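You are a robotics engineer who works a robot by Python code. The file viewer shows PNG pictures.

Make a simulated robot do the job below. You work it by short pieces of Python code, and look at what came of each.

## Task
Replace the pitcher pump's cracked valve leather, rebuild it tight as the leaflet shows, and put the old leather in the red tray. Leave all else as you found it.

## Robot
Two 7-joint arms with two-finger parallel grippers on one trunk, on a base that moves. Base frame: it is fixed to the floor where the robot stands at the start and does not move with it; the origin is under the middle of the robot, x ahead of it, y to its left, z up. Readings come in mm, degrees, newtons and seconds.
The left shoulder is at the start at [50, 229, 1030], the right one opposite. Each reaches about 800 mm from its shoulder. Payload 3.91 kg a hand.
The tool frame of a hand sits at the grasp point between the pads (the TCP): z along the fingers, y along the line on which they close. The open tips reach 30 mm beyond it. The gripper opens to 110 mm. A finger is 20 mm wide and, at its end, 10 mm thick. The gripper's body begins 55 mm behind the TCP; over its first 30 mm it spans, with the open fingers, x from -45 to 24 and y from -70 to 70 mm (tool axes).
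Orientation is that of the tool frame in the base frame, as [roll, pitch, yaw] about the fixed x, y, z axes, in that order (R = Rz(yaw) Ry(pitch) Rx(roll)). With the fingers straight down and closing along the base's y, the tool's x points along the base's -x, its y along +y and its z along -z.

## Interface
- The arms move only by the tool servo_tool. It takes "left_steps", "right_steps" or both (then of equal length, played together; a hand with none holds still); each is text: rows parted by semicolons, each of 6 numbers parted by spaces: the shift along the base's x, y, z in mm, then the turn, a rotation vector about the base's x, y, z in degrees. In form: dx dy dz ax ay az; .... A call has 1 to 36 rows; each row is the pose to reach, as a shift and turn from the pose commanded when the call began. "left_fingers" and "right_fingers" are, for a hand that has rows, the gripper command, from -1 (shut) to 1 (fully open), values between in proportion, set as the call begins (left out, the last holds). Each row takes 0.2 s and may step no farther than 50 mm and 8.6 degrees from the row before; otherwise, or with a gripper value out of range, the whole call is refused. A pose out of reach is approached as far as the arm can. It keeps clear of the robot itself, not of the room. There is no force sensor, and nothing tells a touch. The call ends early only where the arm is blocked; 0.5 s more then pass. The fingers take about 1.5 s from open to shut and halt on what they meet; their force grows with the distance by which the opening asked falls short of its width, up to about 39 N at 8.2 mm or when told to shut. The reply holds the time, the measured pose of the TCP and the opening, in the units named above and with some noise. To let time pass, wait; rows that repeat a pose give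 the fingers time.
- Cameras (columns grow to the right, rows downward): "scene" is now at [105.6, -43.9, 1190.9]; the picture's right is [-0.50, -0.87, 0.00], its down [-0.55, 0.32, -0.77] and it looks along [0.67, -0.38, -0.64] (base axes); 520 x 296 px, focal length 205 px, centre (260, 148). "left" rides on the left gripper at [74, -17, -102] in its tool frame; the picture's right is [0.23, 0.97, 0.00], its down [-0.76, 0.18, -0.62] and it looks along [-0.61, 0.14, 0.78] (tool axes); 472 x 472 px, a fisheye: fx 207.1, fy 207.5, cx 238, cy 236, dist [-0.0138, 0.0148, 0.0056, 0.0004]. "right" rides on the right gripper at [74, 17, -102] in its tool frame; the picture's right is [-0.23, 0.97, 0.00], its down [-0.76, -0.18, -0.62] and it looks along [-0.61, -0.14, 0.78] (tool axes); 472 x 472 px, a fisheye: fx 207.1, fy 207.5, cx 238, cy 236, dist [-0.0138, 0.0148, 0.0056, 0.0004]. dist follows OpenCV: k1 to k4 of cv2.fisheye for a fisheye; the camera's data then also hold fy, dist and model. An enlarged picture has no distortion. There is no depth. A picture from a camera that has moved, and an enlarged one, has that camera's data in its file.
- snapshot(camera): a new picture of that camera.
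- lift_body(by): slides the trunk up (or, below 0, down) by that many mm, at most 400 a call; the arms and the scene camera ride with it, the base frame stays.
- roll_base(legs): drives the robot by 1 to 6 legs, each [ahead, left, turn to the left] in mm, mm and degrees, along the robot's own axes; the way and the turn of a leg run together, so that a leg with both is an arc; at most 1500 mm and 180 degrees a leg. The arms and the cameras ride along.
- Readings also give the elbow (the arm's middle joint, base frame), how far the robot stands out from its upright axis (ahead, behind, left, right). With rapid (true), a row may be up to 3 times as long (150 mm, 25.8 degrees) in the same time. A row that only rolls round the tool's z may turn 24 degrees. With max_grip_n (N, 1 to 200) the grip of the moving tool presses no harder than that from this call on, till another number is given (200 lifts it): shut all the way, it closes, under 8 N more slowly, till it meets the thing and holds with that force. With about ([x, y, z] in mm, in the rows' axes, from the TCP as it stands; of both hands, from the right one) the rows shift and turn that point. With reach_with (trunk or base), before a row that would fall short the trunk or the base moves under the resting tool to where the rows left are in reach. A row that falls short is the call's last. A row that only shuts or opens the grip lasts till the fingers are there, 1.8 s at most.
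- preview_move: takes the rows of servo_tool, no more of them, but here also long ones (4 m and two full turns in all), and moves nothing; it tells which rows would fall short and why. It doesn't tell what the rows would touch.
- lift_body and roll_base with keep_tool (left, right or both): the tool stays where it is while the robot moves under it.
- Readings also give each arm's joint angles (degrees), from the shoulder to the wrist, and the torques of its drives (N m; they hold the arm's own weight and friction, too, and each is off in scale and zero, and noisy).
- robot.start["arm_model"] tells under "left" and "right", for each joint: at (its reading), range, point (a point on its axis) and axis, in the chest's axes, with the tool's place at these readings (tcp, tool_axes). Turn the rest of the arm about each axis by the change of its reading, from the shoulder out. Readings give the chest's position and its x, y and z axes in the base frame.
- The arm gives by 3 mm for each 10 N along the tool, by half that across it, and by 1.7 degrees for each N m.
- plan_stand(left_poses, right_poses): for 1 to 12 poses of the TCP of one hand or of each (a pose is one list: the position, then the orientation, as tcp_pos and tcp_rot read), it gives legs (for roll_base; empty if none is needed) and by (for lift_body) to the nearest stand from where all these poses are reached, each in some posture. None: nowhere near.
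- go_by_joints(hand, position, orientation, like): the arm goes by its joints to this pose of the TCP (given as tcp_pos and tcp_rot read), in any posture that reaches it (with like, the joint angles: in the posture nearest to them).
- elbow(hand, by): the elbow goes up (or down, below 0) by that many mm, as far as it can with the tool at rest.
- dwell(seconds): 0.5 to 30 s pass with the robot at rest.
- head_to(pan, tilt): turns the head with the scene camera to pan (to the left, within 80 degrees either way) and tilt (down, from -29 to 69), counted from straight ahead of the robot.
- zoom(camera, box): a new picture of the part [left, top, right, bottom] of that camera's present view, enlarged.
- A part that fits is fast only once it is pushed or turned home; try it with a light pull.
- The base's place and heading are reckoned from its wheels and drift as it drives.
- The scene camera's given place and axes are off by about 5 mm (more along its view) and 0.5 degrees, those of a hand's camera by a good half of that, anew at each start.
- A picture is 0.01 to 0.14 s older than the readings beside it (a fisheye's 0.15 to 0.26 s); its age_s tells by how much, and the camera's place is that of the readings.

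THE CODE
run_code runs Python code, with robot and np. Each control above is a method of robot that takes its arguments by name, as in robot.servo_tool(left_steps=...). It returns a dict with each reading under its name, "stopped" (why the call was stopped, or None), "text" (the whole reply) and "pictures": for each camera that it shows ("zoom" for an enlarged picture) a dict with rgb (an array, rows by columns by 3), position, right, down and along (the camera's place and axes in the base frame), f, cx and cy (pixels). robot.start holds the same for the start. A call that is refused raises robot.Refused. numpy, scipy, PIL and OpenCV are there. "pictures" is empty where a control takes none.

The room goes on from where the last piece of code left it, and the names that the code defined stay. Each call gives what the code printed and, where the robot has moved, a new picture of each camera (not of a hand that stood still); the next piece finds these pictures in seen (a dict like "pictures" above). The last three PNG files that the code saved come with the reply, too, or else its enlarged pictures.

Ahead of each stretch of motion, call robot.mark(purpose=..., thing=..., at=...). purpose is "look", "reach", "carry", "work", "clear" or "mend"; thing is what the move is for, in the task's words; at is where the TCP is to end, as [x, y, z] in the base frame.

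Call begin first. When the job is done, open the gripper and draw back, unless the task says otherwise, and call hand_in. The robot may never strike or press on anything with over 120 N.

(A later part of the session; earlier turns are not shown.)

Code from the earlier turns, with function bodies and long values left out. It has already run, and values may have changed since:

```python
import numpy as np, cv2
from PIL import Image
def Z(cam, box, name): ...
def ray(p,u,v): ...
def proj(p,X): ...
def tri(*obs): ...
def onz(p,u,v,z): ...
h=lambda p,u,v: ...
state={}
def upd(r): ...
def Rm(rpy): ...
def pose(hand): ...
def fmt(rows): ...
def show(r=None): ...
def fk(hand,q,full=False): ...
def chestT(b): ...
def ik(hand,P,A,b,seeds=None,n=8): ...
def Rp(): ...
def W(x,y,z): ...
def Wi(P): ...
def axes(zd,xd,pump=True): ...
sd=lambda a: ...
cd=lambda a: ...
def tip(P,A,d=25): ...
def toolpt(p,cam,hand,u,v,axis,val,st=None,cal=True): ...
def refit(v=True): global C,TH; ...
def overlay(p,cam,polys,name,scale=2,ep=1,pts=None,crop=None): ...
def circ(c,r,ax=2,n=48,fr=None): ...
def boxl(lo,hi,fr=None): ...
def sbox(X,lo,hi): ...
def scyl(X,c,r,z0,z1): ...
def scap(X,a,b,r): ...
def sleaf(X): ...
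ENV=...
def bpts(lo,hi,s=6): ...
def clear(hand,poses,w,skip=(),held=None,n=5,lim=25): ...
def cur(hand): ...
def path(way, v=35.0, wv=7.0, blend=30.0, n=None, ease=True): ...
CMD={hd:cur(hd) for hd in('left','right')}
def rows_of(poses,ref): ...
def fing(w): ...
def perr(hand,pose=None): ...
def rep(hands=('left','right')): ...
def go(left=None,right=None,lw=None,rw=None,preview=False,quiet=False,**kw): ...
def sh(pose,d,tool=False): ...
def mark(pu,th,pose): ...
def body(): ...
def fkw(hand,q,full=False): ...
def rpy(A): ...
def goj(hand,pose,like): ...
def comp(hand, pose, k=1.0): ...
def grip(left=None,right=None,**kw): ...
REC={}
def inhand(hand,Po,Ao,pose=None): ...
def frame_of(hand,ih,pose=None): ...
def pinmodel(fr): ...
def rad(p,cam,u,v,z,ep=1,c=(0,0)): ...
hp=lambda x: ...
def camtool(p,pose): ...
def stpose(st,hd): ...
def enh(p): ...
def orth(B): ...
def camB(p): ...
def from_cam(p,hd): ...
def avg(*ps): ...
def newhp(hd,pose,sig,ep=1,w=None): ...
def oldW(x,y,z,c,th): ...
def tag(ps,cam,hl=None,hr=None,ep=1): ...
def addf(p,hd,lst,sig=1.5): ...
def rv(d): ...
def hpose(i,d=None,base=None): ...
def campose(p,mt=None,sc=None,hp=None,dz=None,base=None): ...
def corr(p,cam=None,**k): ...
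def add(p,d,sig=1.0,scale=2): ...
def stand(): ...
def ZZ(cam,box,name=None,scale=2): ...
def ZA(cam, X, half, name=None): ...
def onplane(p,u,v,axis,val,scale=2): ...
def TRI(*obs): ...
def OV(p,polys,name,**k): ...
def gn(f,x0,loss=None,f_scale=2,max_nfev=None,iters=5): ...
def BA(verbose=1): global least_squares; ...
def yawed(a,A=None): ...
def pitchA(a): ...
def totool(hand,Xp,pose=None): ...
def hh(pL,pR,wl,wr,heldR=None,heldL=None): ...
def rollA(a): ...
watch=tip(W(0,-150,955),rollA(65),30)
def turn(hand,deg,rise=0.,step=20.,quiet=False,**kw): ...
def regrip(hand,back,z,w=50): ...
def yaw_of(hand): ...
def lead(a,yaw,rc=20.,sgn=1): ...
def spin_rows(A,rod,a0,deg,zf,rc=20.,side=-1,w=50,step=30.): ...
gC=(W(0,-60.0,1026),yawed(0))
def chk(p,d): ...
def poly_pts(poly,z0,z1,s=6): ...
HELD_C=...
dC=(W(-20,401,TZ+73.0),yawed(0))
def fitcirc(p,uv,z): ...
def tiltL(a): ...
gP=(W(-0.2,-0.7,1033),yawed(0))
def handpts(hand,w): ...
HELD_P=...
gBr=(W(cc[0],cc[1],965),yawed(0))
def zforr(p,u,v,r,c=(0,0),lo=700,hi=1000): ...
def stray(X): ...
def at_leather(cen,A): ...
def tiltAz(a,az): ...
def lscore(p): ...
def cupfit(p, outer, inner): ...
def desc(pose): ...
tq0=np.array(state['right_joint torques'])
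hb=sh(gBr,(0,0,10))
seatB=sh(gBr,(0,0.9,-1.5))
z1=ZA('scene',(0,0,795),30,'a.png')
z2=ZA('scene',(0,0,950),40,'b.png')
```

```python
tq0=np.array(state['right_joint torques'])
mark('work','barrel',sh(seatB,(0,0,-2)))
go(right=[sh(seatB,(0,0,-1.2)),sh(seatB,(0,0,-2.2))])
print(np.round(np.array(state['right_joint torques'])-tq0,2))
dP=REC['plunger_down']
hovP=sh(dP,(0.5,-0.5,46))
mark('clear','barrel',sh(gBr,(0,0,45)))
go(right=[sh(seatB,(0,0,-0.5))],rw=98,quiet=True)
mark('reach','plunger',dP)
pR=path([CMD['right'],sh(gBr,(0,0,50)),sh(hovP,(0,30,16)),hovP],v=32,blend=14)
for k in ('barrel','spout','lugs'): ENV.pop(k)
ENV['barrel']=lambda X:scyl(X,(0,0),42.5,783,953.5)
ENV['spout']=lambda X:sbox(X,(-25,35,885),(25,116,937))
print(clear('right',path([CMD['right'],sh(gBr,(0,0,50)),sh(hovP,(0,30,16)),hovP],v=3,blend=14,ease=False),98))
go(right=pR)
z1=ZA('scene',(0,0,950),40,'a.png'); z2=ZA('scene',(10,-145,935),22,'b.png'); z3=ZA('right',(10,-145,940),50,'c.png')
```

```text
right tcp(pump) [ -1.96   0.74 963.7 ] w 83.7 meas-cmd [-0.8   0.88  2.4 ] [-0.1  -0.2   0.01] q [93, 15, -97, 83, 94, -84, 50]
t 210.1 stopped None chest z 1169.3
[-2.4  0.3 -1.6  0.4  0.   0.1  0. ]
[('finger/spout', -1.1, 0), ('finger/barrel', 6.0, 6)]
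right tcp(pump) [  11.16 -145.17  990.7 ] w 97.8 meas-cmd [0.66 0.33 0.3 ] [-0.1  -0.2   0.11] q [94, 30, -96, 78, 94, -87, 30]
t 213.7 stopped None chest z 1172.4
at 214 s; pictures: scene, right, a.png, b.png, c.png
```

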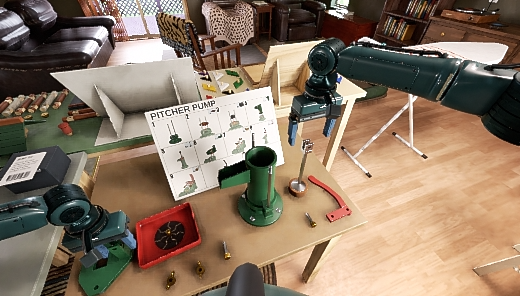

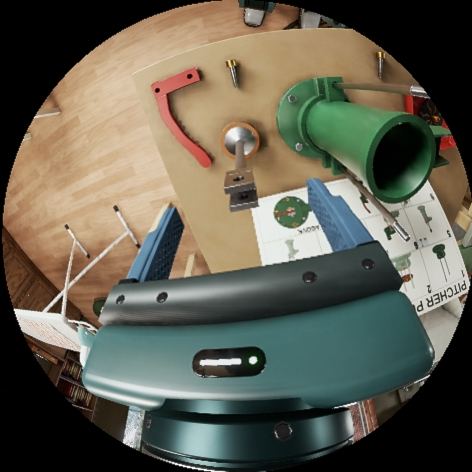

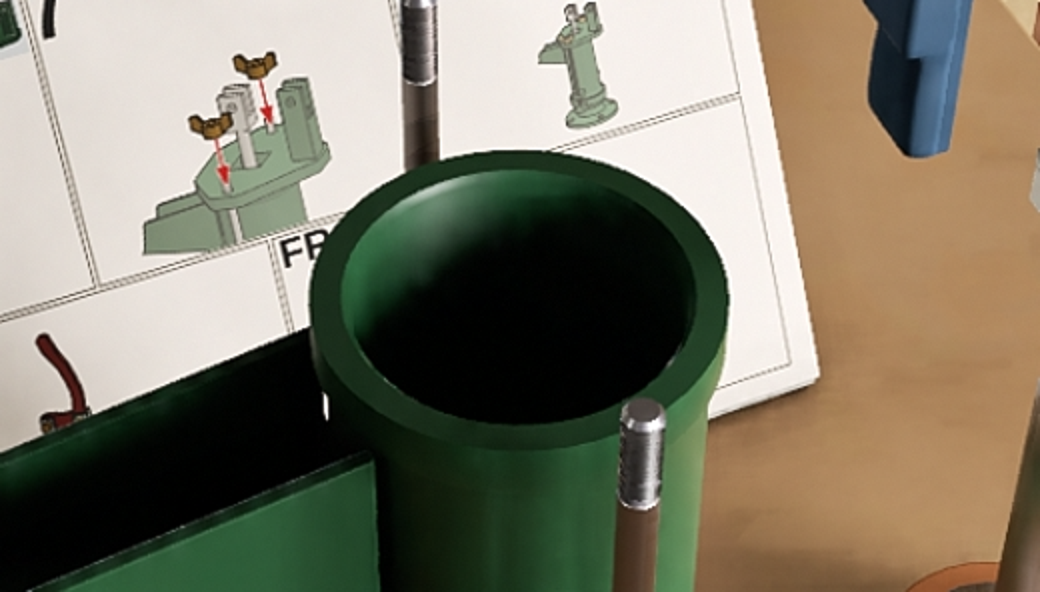

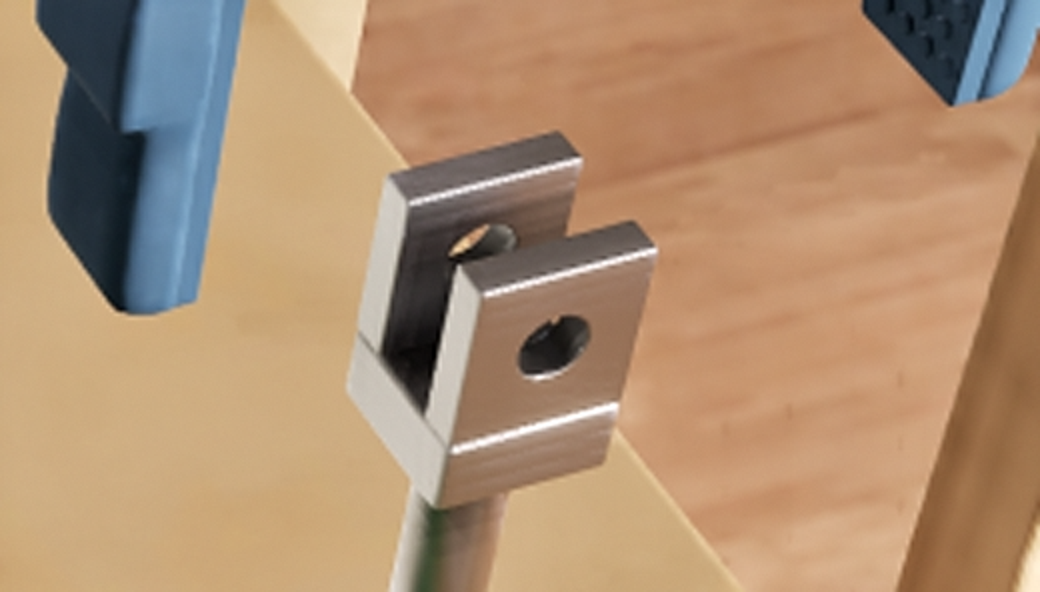

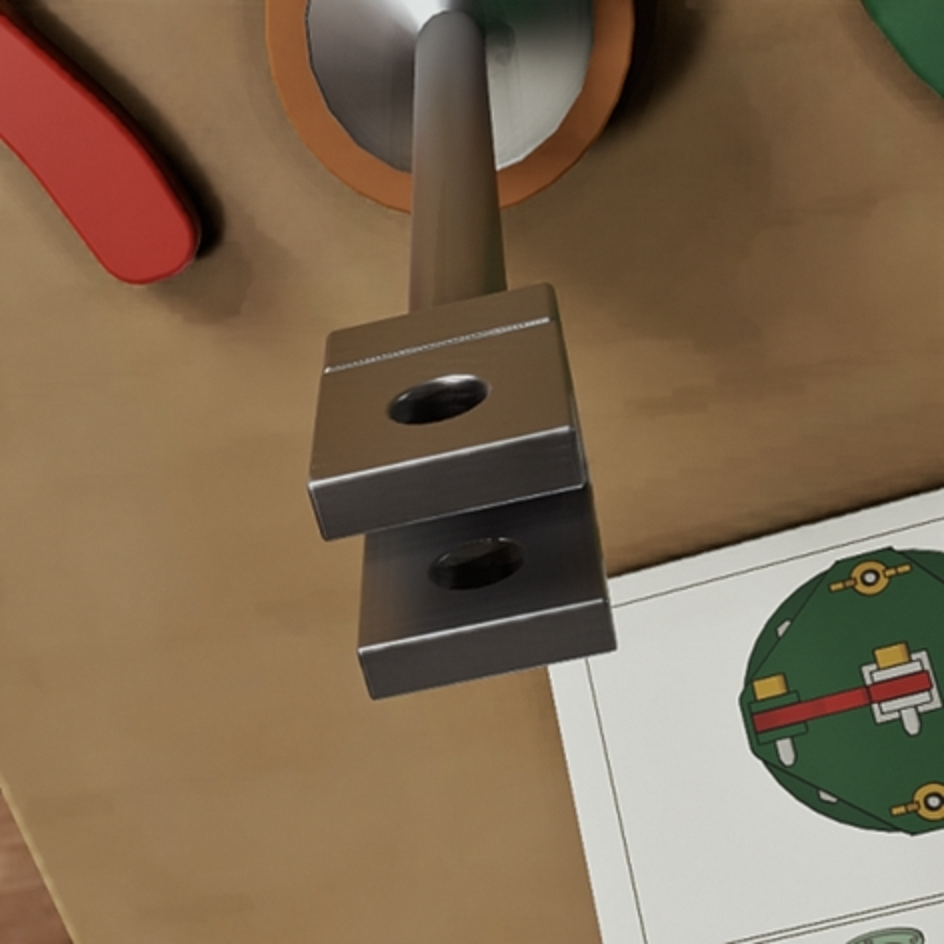

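```python
cs=[((482,296),(572,428)),((657,249),(309,486)),((558,130),(372,699)),((385,177),(617,650))]
X=[]
for a,b in cs:
    x,e=TRI((z2,*a),(z3,*b)); X.append(x); print(x,e)
X=np.array(X); print(X.mean(0))
print([onplane(z3,*b,2,949.2).round(1) for a,b in cs]); print(np.mean([onplane(z3,*b,2,949.2) for a,b in cs],0))
print('rim',fitcirc(z1,[(341,295),(368,222),(430,180),(520,169),(660,220),(697,290),(680,352),(610,406),(520,423),(430,405),(368,360)],953.5))
print(HELD_P.min(0),HELD_P.max(0))
```

```text
[   0.8 -133.6  948.2] [0.2, 0.2]
[   1.2 -157.4  947.9] [0.4, 0.4]
[  24.5 -157.7  947.4] [0.3, 0.3]
[  24.1 -133.6  947.6] [0.1, 0.1]
[  12.6 -145.6  947.8]
[array([   0.2, -133.7,  949.2]), array([   0.2, -157.4,  949.2]), array([  23. , -157.5,  949.2]), array([  23. , -133.6,  949.2])]
[  11.6 -145.5  949.2]
rim (array([-0.3,  0.8]), np.float64(35.6), 0.43)
[-32.9 -33.   30. ] [ 33.   33.  222.5]
at 214 s; pictures: none, as the robot has not moved
```

```python
gPd=sh(dP,(1.2,-0.5,0))
go(right=path([hovP,gPd],n=5),rw=40,quiet=True)
grip(right=0)
del ENV['plungerT']
hovP2=sh(gP,(0,0.7,157))
way=[gPd,sh(gPd,(0,0,256)),sh(hovP2,(0,-30,10)),hovP2]
print(clear('right',path(way,v=4,blend=35,ease=False),24,held=HELD_P,n=6,lim=40))
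pR=path(way,v=36,blend=35); print(len(pR)); go(right=pR,preview=True)
```

```text
right tcp(pump) [  10.99 -145.39  944.1 ] w 24.1 meas-cmd [-0.21  0.11 -0.3 ] [-0.1  -0.3   0.11] q [91, 30, -98, 78, 92, -82, 30]
t 215.8 stopped None chest z 1170.1
[('held/handleT', 4.5, 0), ('held/table', 7.3, 0), ('held/barrel', 14.0, 101), ('held/rods', 25.1, 101), ('held/spout', 30.6, 101), ('held/flange', 38.0, 2)]
14
14 rows: every row is in reach
at 216 s; pictures: scene, right
```

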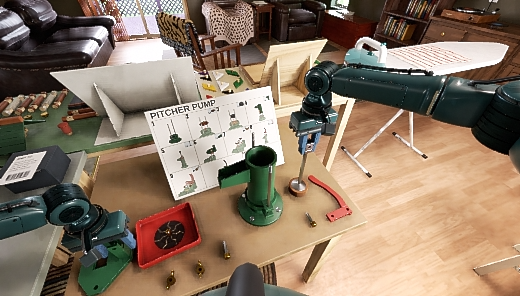

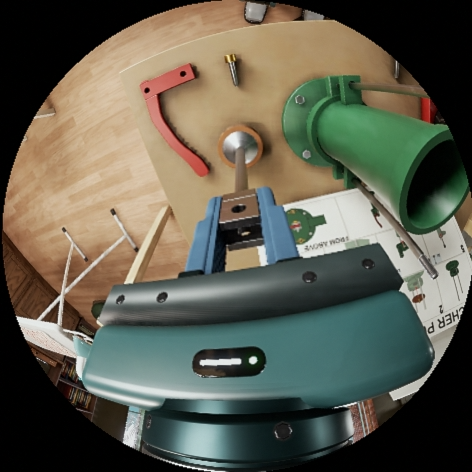

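```python
mark('carry','plunger',gP)
go(right=pR)
z1=ZA('scene',(0,0,965),40,'a.png'); z3=ZA('right',(0,0,960),32,'c.png')
```

```text
right tcp(pump) [  -0.77    0.08 1189.3 ] w 24.1 meas-cmd [-0.57  0.08 -0.7 ] [-0.1  -0.2   0.11] q [116, 10, -90, 69, 112, -103, 42]
t 218.9 stopped None chest z 1172.0
at 219 s; pictures: scene, right, a.png, c.png
```

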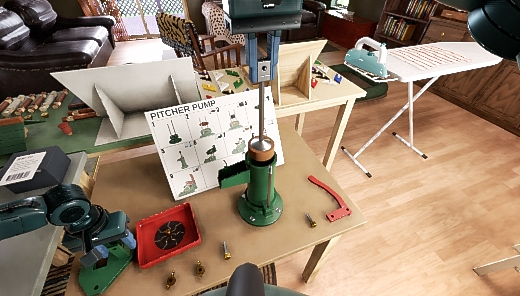

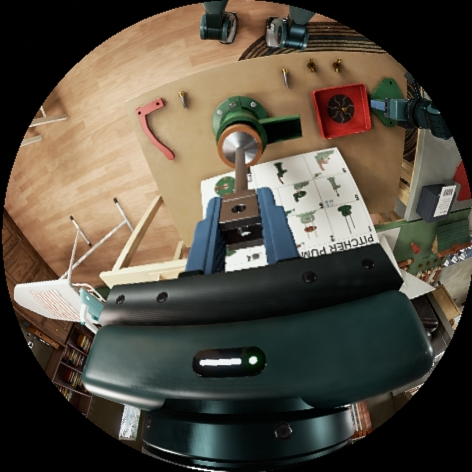

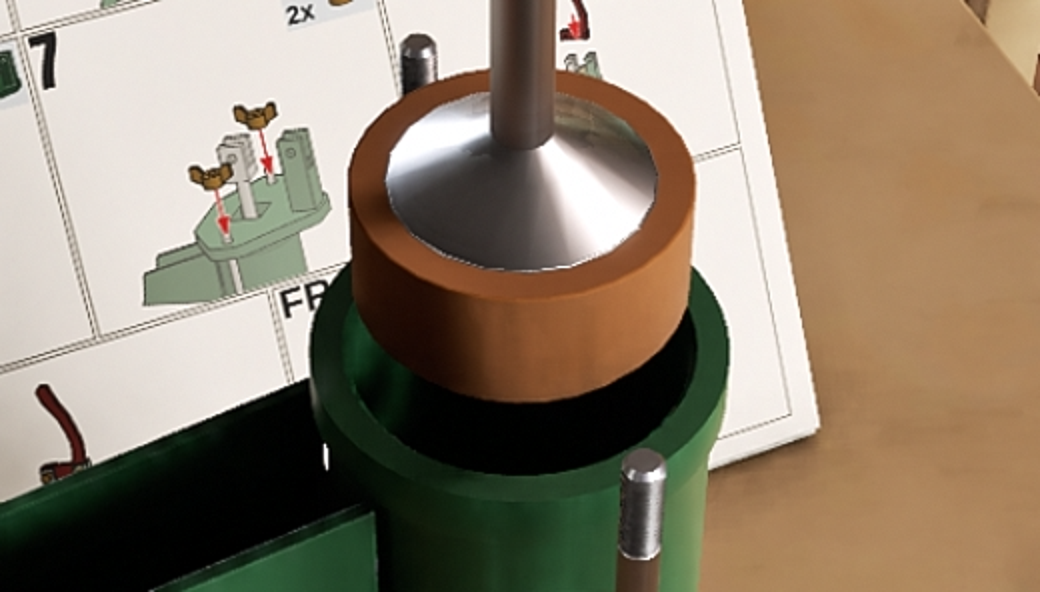

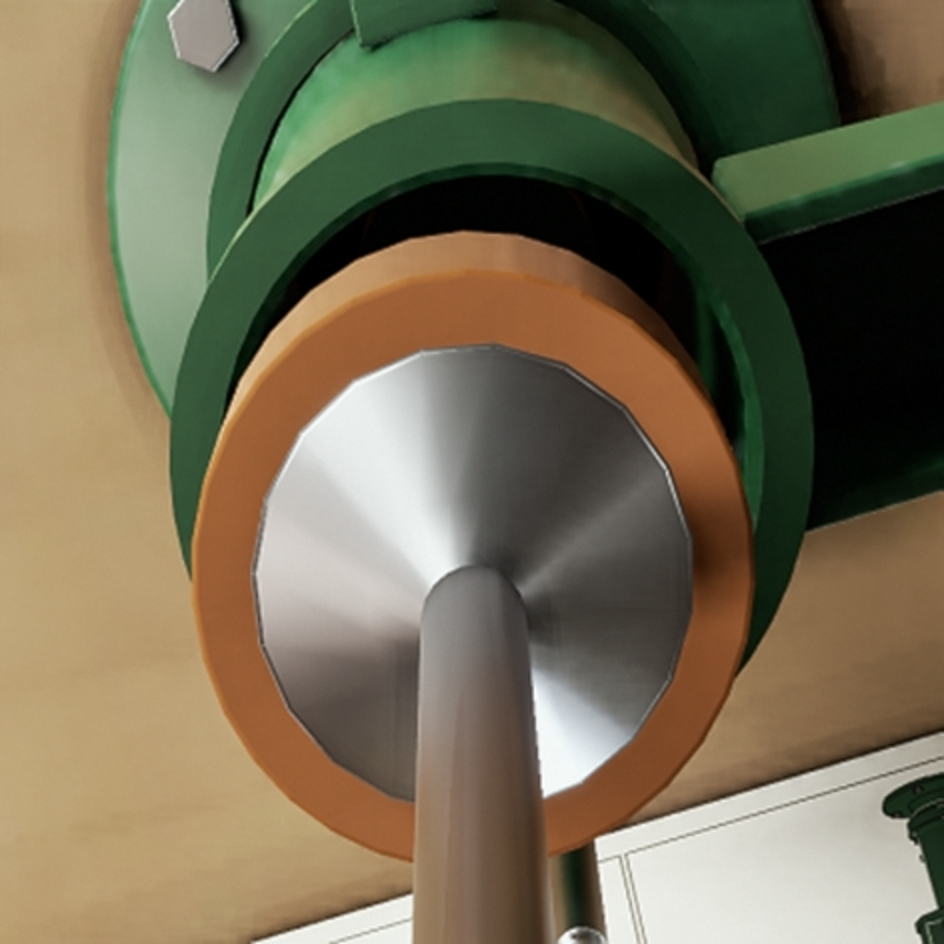

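```python
botS=[(352,285),(370,335),(430,382),(520,402),(600,390),(660,350),(688,300)]
botR=[(228,415),(270,330),(350,263),(470,231),(580,260),(660,320)]
for zt in (962,964,966,968):
    print(zt,fitcirc(z1,botS,zt),fitcirc(z3,botR,zt))
topS=[(349,180),(375,115),(460,72),(600,75),(670,120),(695,180),(670,245),(600,290),(520,302),(430,283),(370,235)]
topR=[(193,570),(225,430),(330,310),(470,270),(620,315),(720,425),(753,570),(720,710),(620,828),(330,825),(225,715)]
for zt in (988,990,992,994):
    print(zt,fitcirc(z1,topS,zt),fitcirc(z3,topR,zt))
print('rim',fitcirc(z1,[(311,340),(335,415),(420,480),(520,498),(600,485),(700,420),(729,340),(712,282),(330,285)],953.5),
 fitcirc(z3,[(170,460),(205,300),(320,160),(490,99),(660,150),(770,275),(814,440),(790,580)],953.5))
```

```text
962 (array([ 7.5, -2.7]), np.float64(33.56), 0.17) (array([ 1.1, -0.5]), np.float64(33.07), 0.15)
964 (array([ 5.6, -2. ]), np.float64(33.38), 0.17) (array([ 0.7, -0.4]), np.float64(32.87), 0.15)
966 (array([ 3.7, -1.3]), np.float64(33.19), 0.17) (array([ 0.2, -0.3]), np.float64(32.67), 0.15)
968 (array([ 1.8, -0.5]), np.float64(33.01), 0.17) (array([-0.2, -0.2]), np.float64(32.47), 0.15)
988 (array([ 9. , -3.4]), np.float64(33.88), 0.42) (array([ 2.2, -0.4]), np.float64(33.79), 0.22)
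990 (array([ 6.9, -2.6]), np.float64(33.68), 0.42) (array([ 1.7, -0.3]), np.float64(33.57), 0.21)
992 (array([ 4.9, -1.8]), np.float64(33.49), 0.42) (array([ 1.1, -0.2]), np.float64(33.35), 0.21)
994 (array([ 2.8, -1. ]), np.float64(33.29), 0.41) (array([ 0.6, -0.1]), np.float64(33.12), 0.21)
rim (array([-0.1,  0.2]), np.float64(41.73), 0.35) (array([-1.6,  3.3]), np.float64(41.79), 0.12)
at 219 s; pictures: none, as the robot has not moved
```

```python
print('inner',fitcirc(z3,[(250,325),(290,262),(380,185),(500,162),(620,200),(720,300),(762,420),(760,510)],953.5))
c=campose(z3); print(Wi(c['position']), z3['f'],z3['cx'],z3['cy'],z3['rgb'].shape)
print(perr('right'))
z4=ZA('right',(0,0,960),32,'c.png')
z5=ZA('scene',(0,0,1160),30,'b.png')
```

```text
inner (array([-1.6,  3. ]), np.float64(35.58), 0.21)
[ -75.9   14.8 1294.1] 1196.8 222.2 834.7 (472, 472, 3)
(array([-0.6,  0.1, -0.7]), array([-0.1, -0.2,  0.1]))
at 219 s; pictures: c.png, b.png
```

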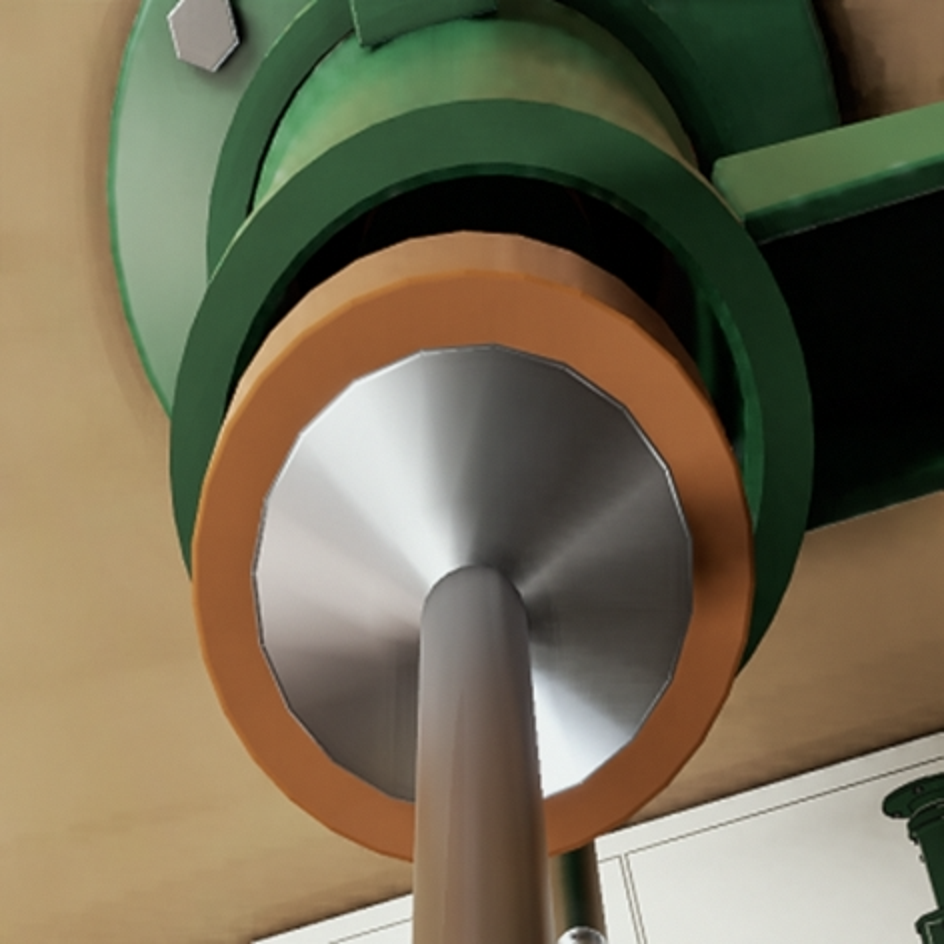

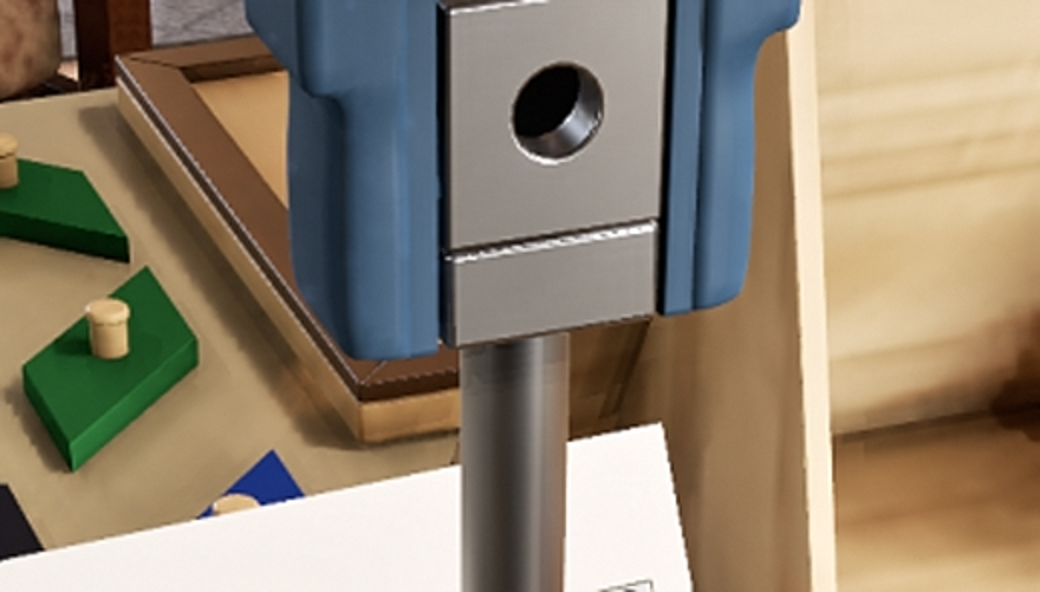

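```python
print(z3.get('age_s'),z1.get('age_s'))
upd(robot.dwell(seconds=0.5)); rep(['right'])
z1=ZA('scene',(0,0,965),40,'a.png'); z3=ZA('right',(0,0,960),32,'c.png')
```

```text
0.152 0.084
right tcp(pump) [  -0.25   -0.06 1189.6 ] w 24.1 meas-cmd [-0.05 -0.06 -0.4 ] [-0.1  -0.2   0.11] q [116, 11, -90, 69, 112, -103, 42]
t 219.4 stopped None chest z 1172.0
at 219 s; pictures: scene, a.png, c.png
```

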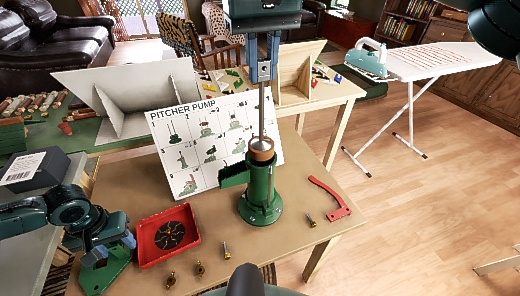

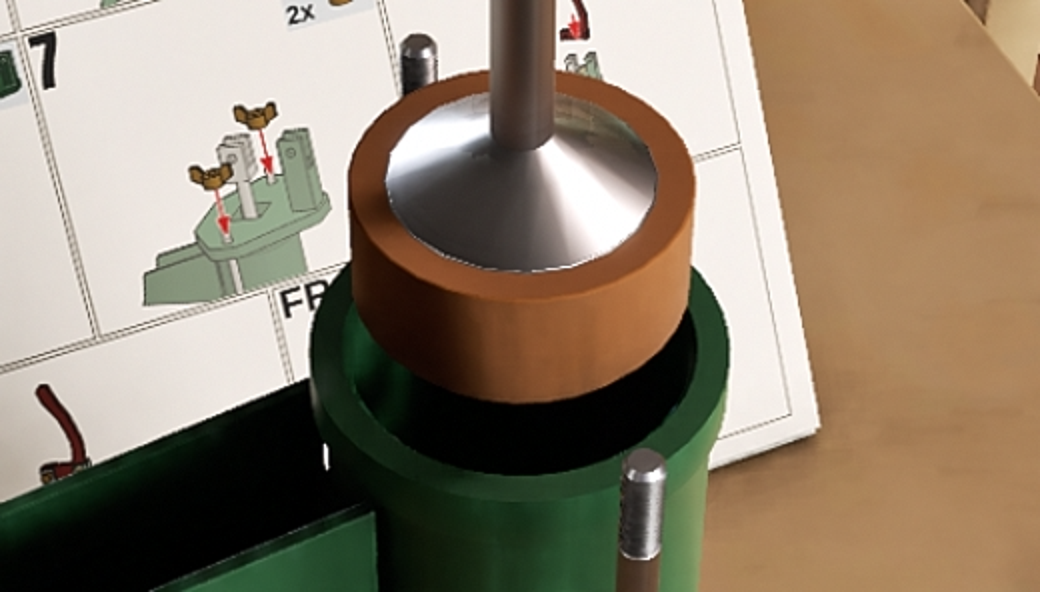

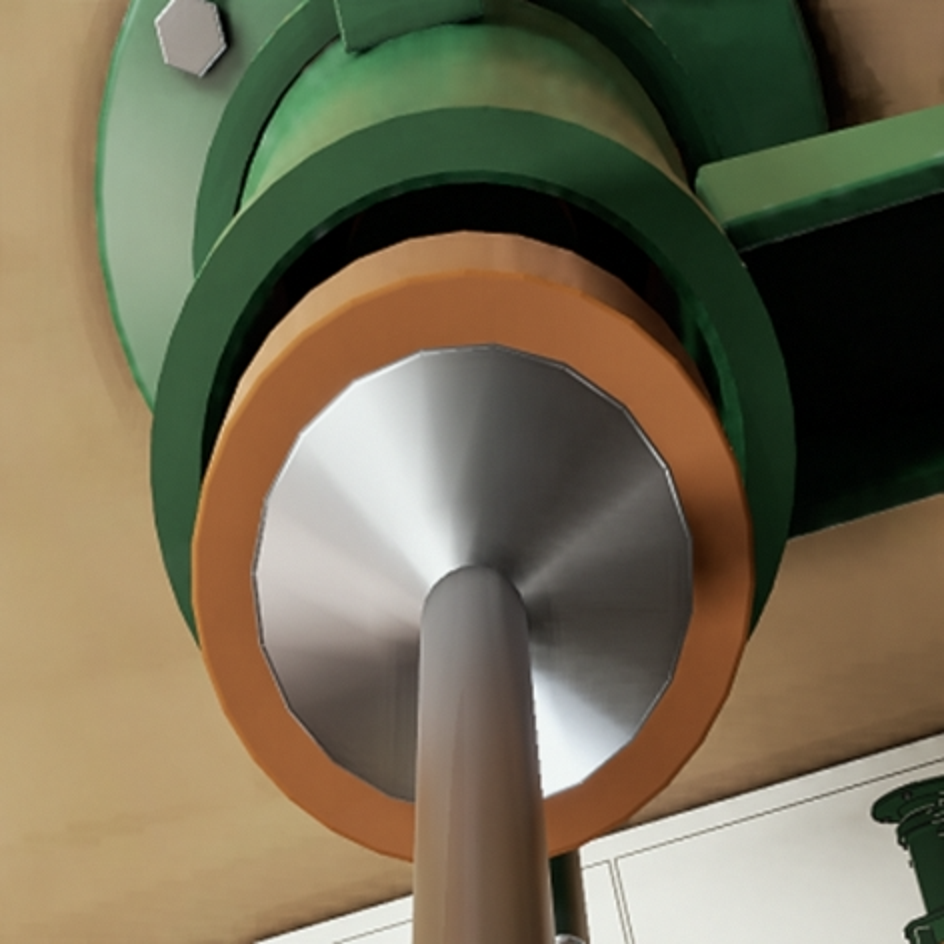

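```python
print('rim',fitcirc(z3,[(151,470),(186,305),(300,168),(470,106),(640,156),(750,280),(795,450),(772,590)],953.5),fitcirc(z3,botR,965))
inP=sh(gP,(-0.6,1.1,0))
tq0=np.array(state['right_joint torques'])
pR=path([hovP2,sh(inP,(-0.3,0.2,152)),sh(inP,(0,0,135))],n=3,blend=0,ease=False)+path([sh(inP,(0,0,135)),sh(inP,(0,0,2))],v=24)
go(right=pR); tq1=np.array(state['right_joint torques']); print(np.round(tq1-tq0,2))
go(right=[sh(inP,(0,0,0)),sh(inP,(0,0,-1.8))]); print(np.round(np.array(state['right_joint torques'])-tq1,2))
z1=ZA('scene',(0,0,1020),22,'a.png')
```

```text
rim (array([-1.3,  0.8]), np.float64(41.93), 0.15) (array([ 0.5, -0.4]), np.float64(32.77), 0.15)
right tcp(pump) [  -0.69    1.   1034.4 ] w 24.1 meas-cmd [ 0.11  0.6  -0.6 ] [-0.2  -0.2   0.11] q [103, 15, -98, 82, 102, -87, 48]
t 222.0 stopped None chest z 1173.6
[ 0.4 -0.8  1.   1.1 -0.1  0.1  0.1]
right tcp(pump) [  -1.16    0.74 1031.1 ] w 24.1 meas-cmd [-0.36  0.34 -0.1 ] [-0.1  -0.2   0.11] q [102, 15, -98, 82, 102, -87, 48]
t 222.6 stopped None chest z 1173.6
[-1.4 -0.3 -0.7 -0.1 -0.1  0.1 -0. ]
at 223 s; pictures: scene, right, a.png
```

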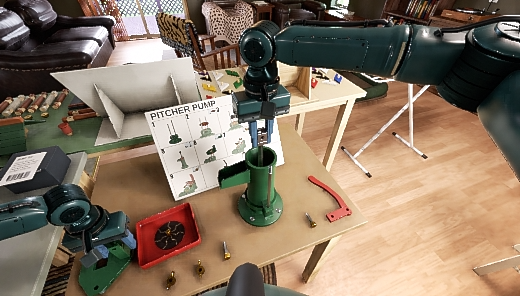

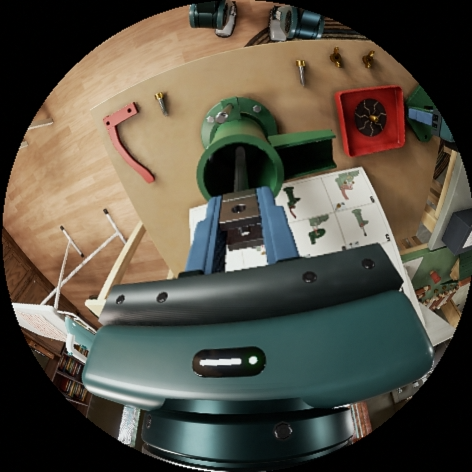

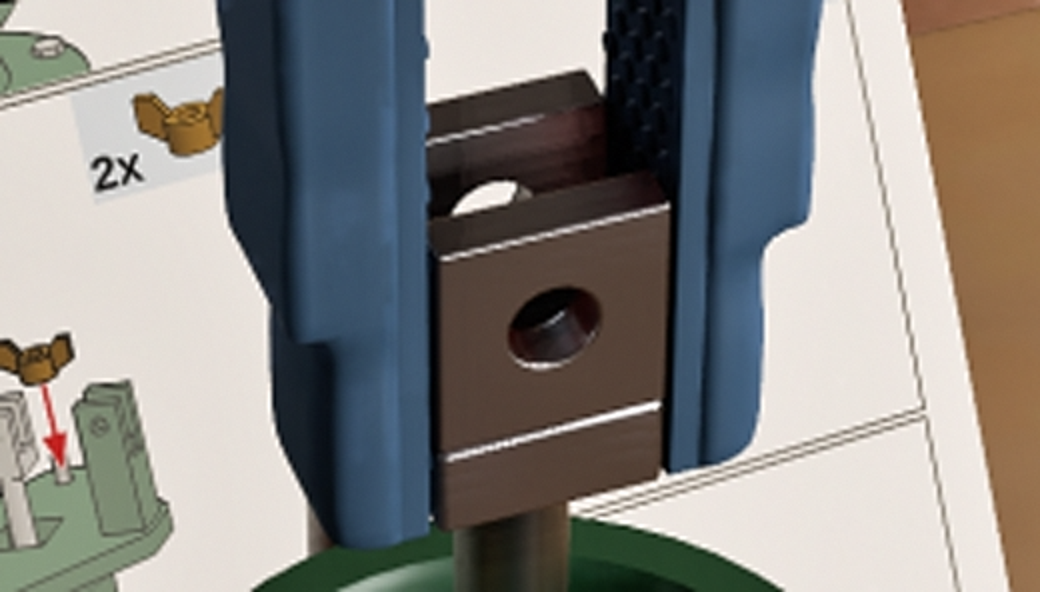

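```python
print(onplane(z1,555,328,0,-11.3), onplane(z1,441,260,0,-11.3), onplane(z1,669,205,0,-11.3))
z3=ZA('right',(0,0,1030),45,'c.png')
print(HELD_C.min(0),HELD_C.max(0))
for i,p in enumerate(REC['cap_imgs']): print(i,type(p), p.get('cam') if isinstance(p,dict) else None)
```

```text
[ -11.3    1.1 1025.3] [ -11.3   12.7 1037.2] [ -11.3  -10.5 1037.4]
[-76.  -16.   60.4] [ 76.  106.   72.7]
0 <class 'dict'> left
1 <class 'dict'> left
2 <class 'dict'> right
3 <class 'dict'> right
4 <class 'dict'> scene
5 <class 'dict'> scene
at 223 s; pictures: c.png
```

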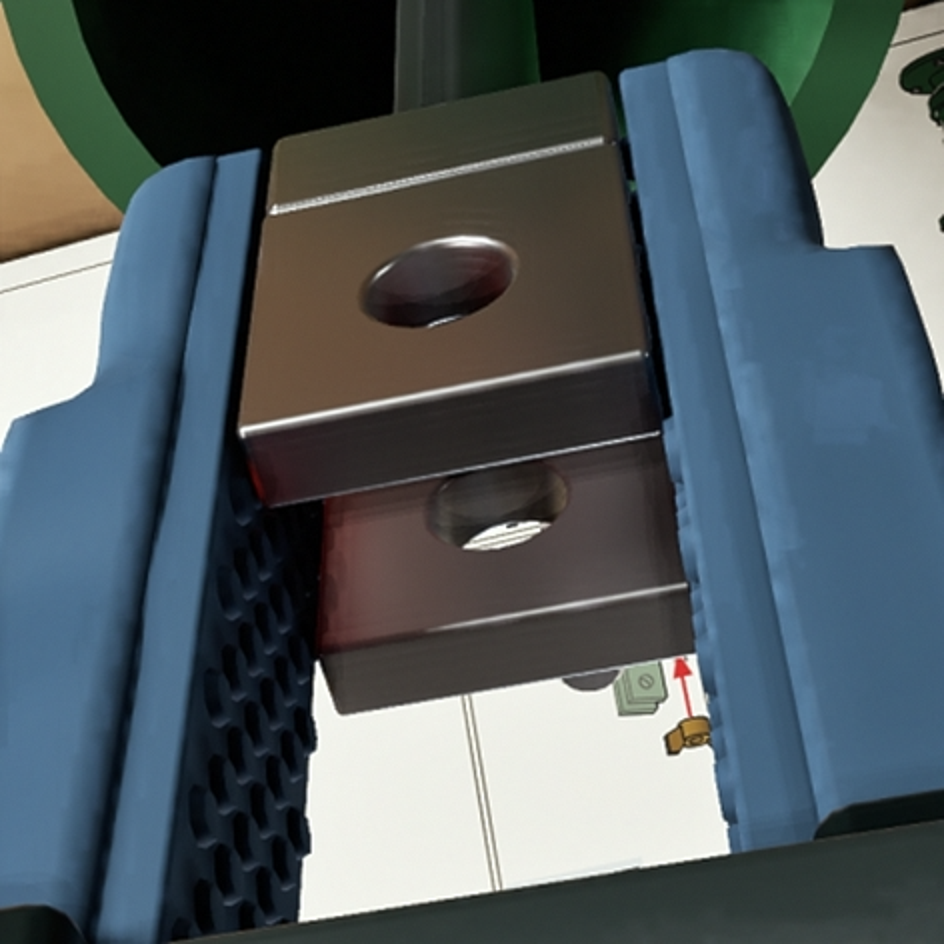

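```python
ENV['clevis']=lambda X:np.minimum(sbox(X,(-11.5,-11.3,1003),(11.5,12.7,1037.8)),scyl(X,(0,0.7),6,950,1003))
relP=sh(inP,(0,-0.3,-0.5))
wayR=[relP,sh(relP,(0,0,56)),(W(0,-110,1070),rollA(30)),watch]
dR=path(wayR,v=4,wv=1,blend=18,ease=False); print(clear('right',dR,40,lim=40))
pR=path(wayR,v=36,wv=7.5,blend=18)
hovC=sh(gC,(0,0,97))
wayL=[dC,sh(dC,(0,0,90)),sh(gC,(-10,260,108)),sh(gC,(0,40,110)),hovC]
dL=path(wayL,v=4,blend=36,ease=False); print(clear('left',dL,24,held=HELD_C,skip=('capT',),lim=40,n=8))
pL=path(wayL,v=42,blend=36); print(len(pL),len(pR),hh(pL,pR,24,40,heldL=HELD_C))
go(left=pL,right=pR,preview=True)
for i,p in enumerate(REC['cap_imgs']):
    print(i,p['cam'],p['rgb'].shape,p['f'],desc(hpose(p['hp']['left'])) if p['hp']['left'] is not None else None)
ims=[Image.fromarray(p['rgb']) for p in REC['cap_imgs']]
M=Image.new('RGB',(1040,472*2+296))
for i,im in enumerate(ims): M.paste(im,((i%2)*520,(i//2)*472))
M.save('a.png')
```

```text
[('finger/clevis', 7.4, 0)]
[('held/table', 4.3, 0), ('held/clevis', 12.9, 169), ('held/tray', 17.9, 1), ('finger/tray', 21.3, 0), ('held/grey', 28.0, 2)]
19 13 (np.float64(91.6), 18)
19 rows: every row is in reach
0 left (472, 472, 3) 417.4 P [  -0.  -60. 1026.]  x [-1. -0.  0.] y [0. 1. 0.] z [ 0.  0. -1.]
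1 left (472, 472, 3) 417.4 P [  -0.  -60. 1059.]  x [-1. -0.  0.] y [0. 1. 0.] z [ 0.  0. -1.]
2 right (472, 472, 3) 415.6 P [  -0.  -60. 1026.]  x [-1. -0.  0.] y [0. 1. 0.] z [ 0.  0. -1.]
3 right (472, 472, 3) 404.6 P [  -0.  -60. 1059.]  x [-1. -0.  0.] y [0. 1. 0.] z [ 0.  0. -1.]
4 scene (296, 520, 3) 1239.0 P [  -0.  -60. 1026.]  x [-1. -0.  0.] y [0. 1. 0.] z [ 0.  0. -1.]
5 scene (296, 520, 3) 1239.0 P [  -0.  -60. 1059.]  x [-1. -0.  0.] y [0. 1. 0.] z [ 0.  0. -1.]
at 223 s; pictures: scene, a.png
```

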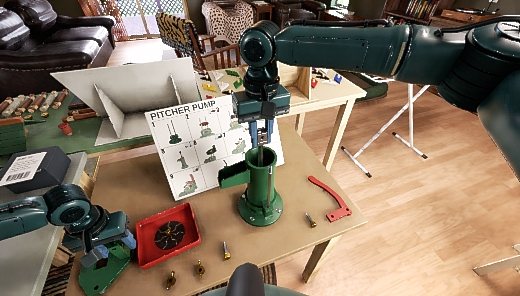

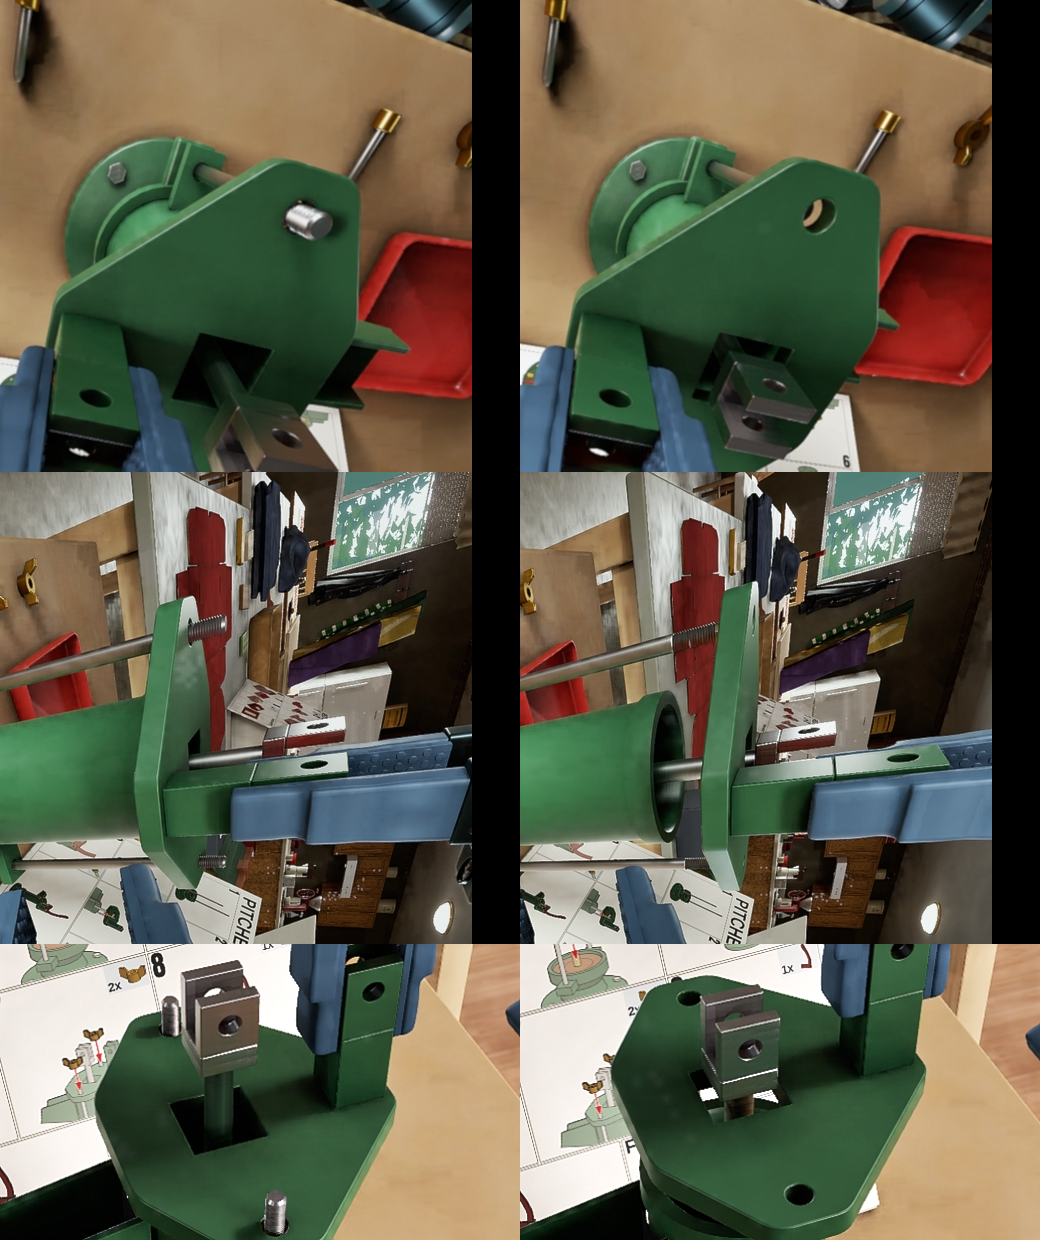

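```python
mark('reach','cap',dC)
go(left=[dC],right=[relP],lw=0,rw=40)
mark('carry','cap',gC)
go(left=pL,right=pR)
del ENV['capT']
upd(robot.dwell(seconds=0.5))
z1=ZA('scene',(0,-10,1045),48,'a.png'); z2=ZA('left',(-20,-15,1050),95,'b.png'); z3=ZA('right',(0,-10,1020),95,'c.png')
```

```text
left tcp(pump) [-21.3  400.37 792.2 ] w 23.7 meas-cmd [-1.3  -0.63  0.6 ] [-0.1  -0.    0.01] q [60, 74, -94, 112, 69, -64, 61]
right tcp(pump) [  -1.33    0.51 1032.4 ] w 39.9 meas-cmd [-0.53  0.41 -0.1 ] [-0.1  -0.2   0.11] q [102, 15, -98, 82, 102, -87, 48]
t 224.0 stopped None chest z 1173.6
left tcp(pump) [   0.16  -61.39 1121.2 ] w 23.7 meas-cmd [ 0.16 -1.39 -1.8 ] [-0.5   0.1   0.01] q [106, -8, -87, 51, 102, -100, 78]
right tcp(pump) [   0.18 -177.81  966.3 ] w 39.9 meas-cmd [ 0.18 -0.62 -1.38] [-0.1  -0.1   0.11] q [72, 36, -76, 48, 141, -92, -10]
t 228.3 stopped None chest z 1171.3
at 229 s; pictures: scene, right, left, a.png, b.png, c.png
```

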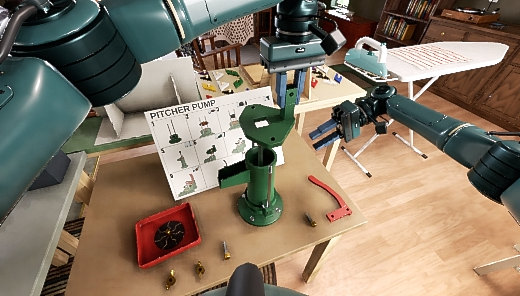

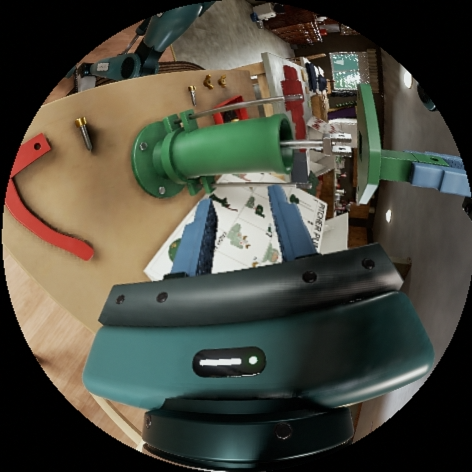

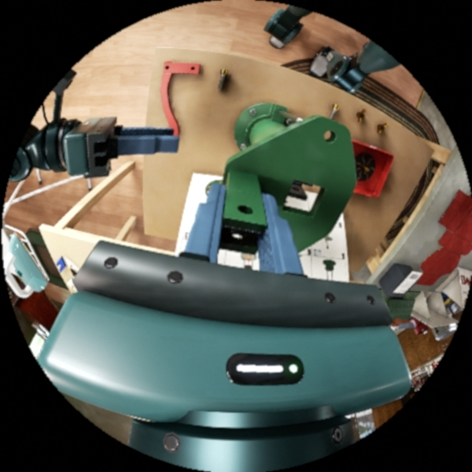

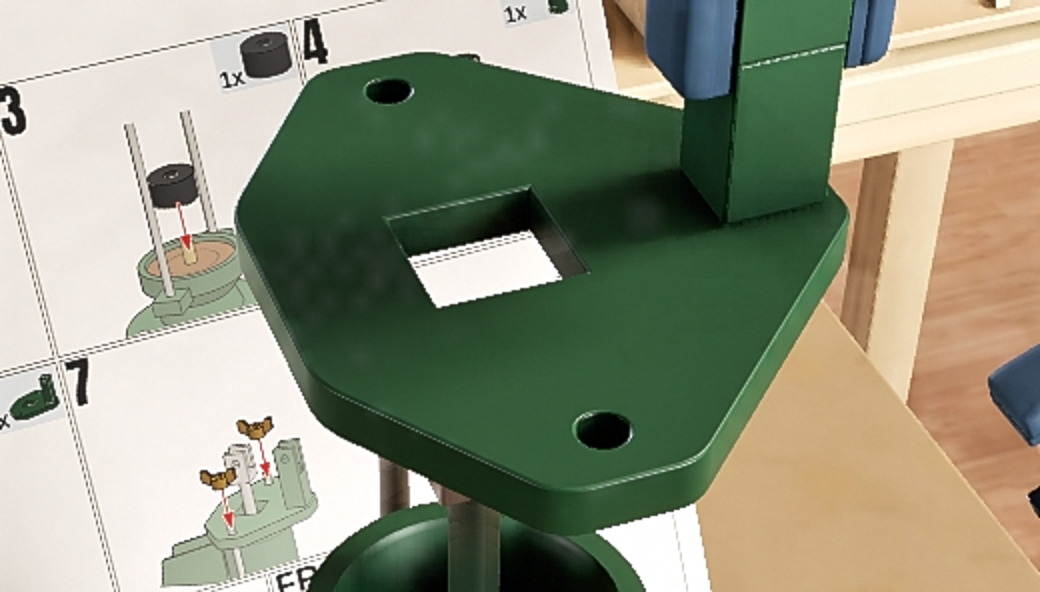

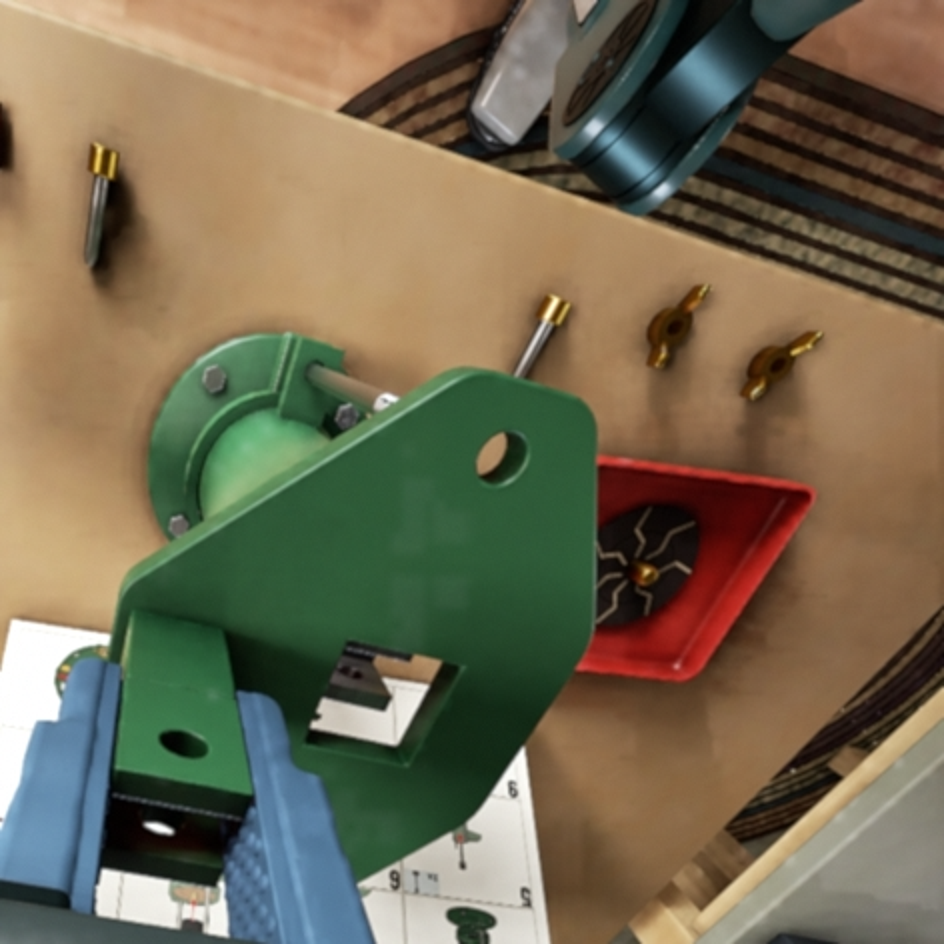

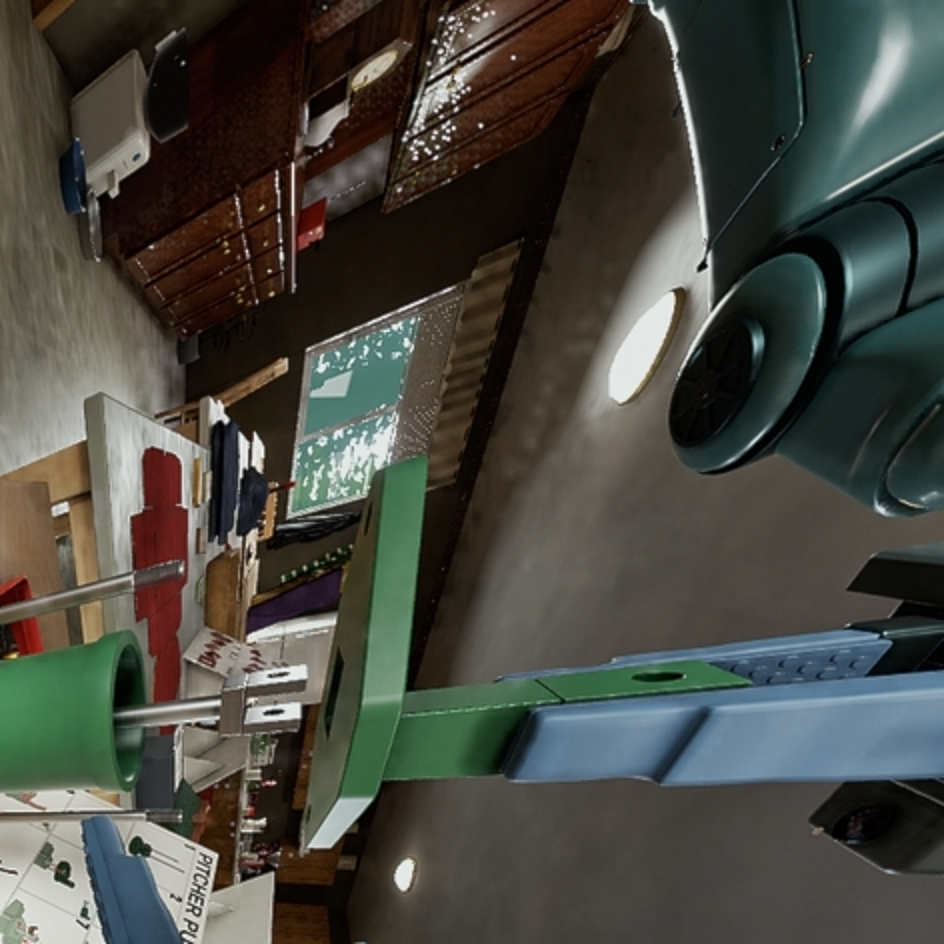

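```python
print('near hole',TRI((z1,603,429),(z2,503,459)))
print('window',TRI((z1,437,308),(z2,465,666)),TRI((z1,590,272),(z2,346,641)),TRI((z1,531,186),(z2,306,742)),TRI((z1,385,219),(z2,411,766)))
for zt in (1061,1062.5):
    print(zt,onplane(z1,603,429,2,zt),onplane(z1,389,91,2,zt))
z4=ZA('right',(0,0,1030),30,'c.png')
rep()
```

```text
near hole (array([ -62.5,   -0.4, 1062.2]), [0.5, 0.5])
window (array([ -17. ,   16.1, 1061.9]), [0.7, 0.7]) (array([ -15.9,  -17. , 1061.4]), [0.6, 0.6]) (array([  14.6,  -16.3, 1062.6]), [0.5, 0.5]) (array([  14.8,   16.4, 1062.4]), [1.0, 1.0])
1061 [ -61.8   -1.2 1061. ] [  61.5   -0.9 1061. ]
1062.5 [ -63.4   -0.5 1062.5] [  59.2   -0.1 1062.5]
left tcp(pump) [  -0.45  -61.37 1123.8 ] w 23.7 meas-cmd [-0.45 -1.37  0.8 ] [-0.3  -0.    0.01] q [106, -8, -87, 51, 102, -100, 78]
right tcp(pump) [   0.16 -177.71  966.2 ] w 39.9 meas-cmd [ 0.16 -0.52 -1.48] [-0.1  -0.1   0.11] q [72, 36, -76, 48, 141, -92, -10]
t 228.8 stopped None chest z 1171.3
at 229 s; pictures: c.png
```

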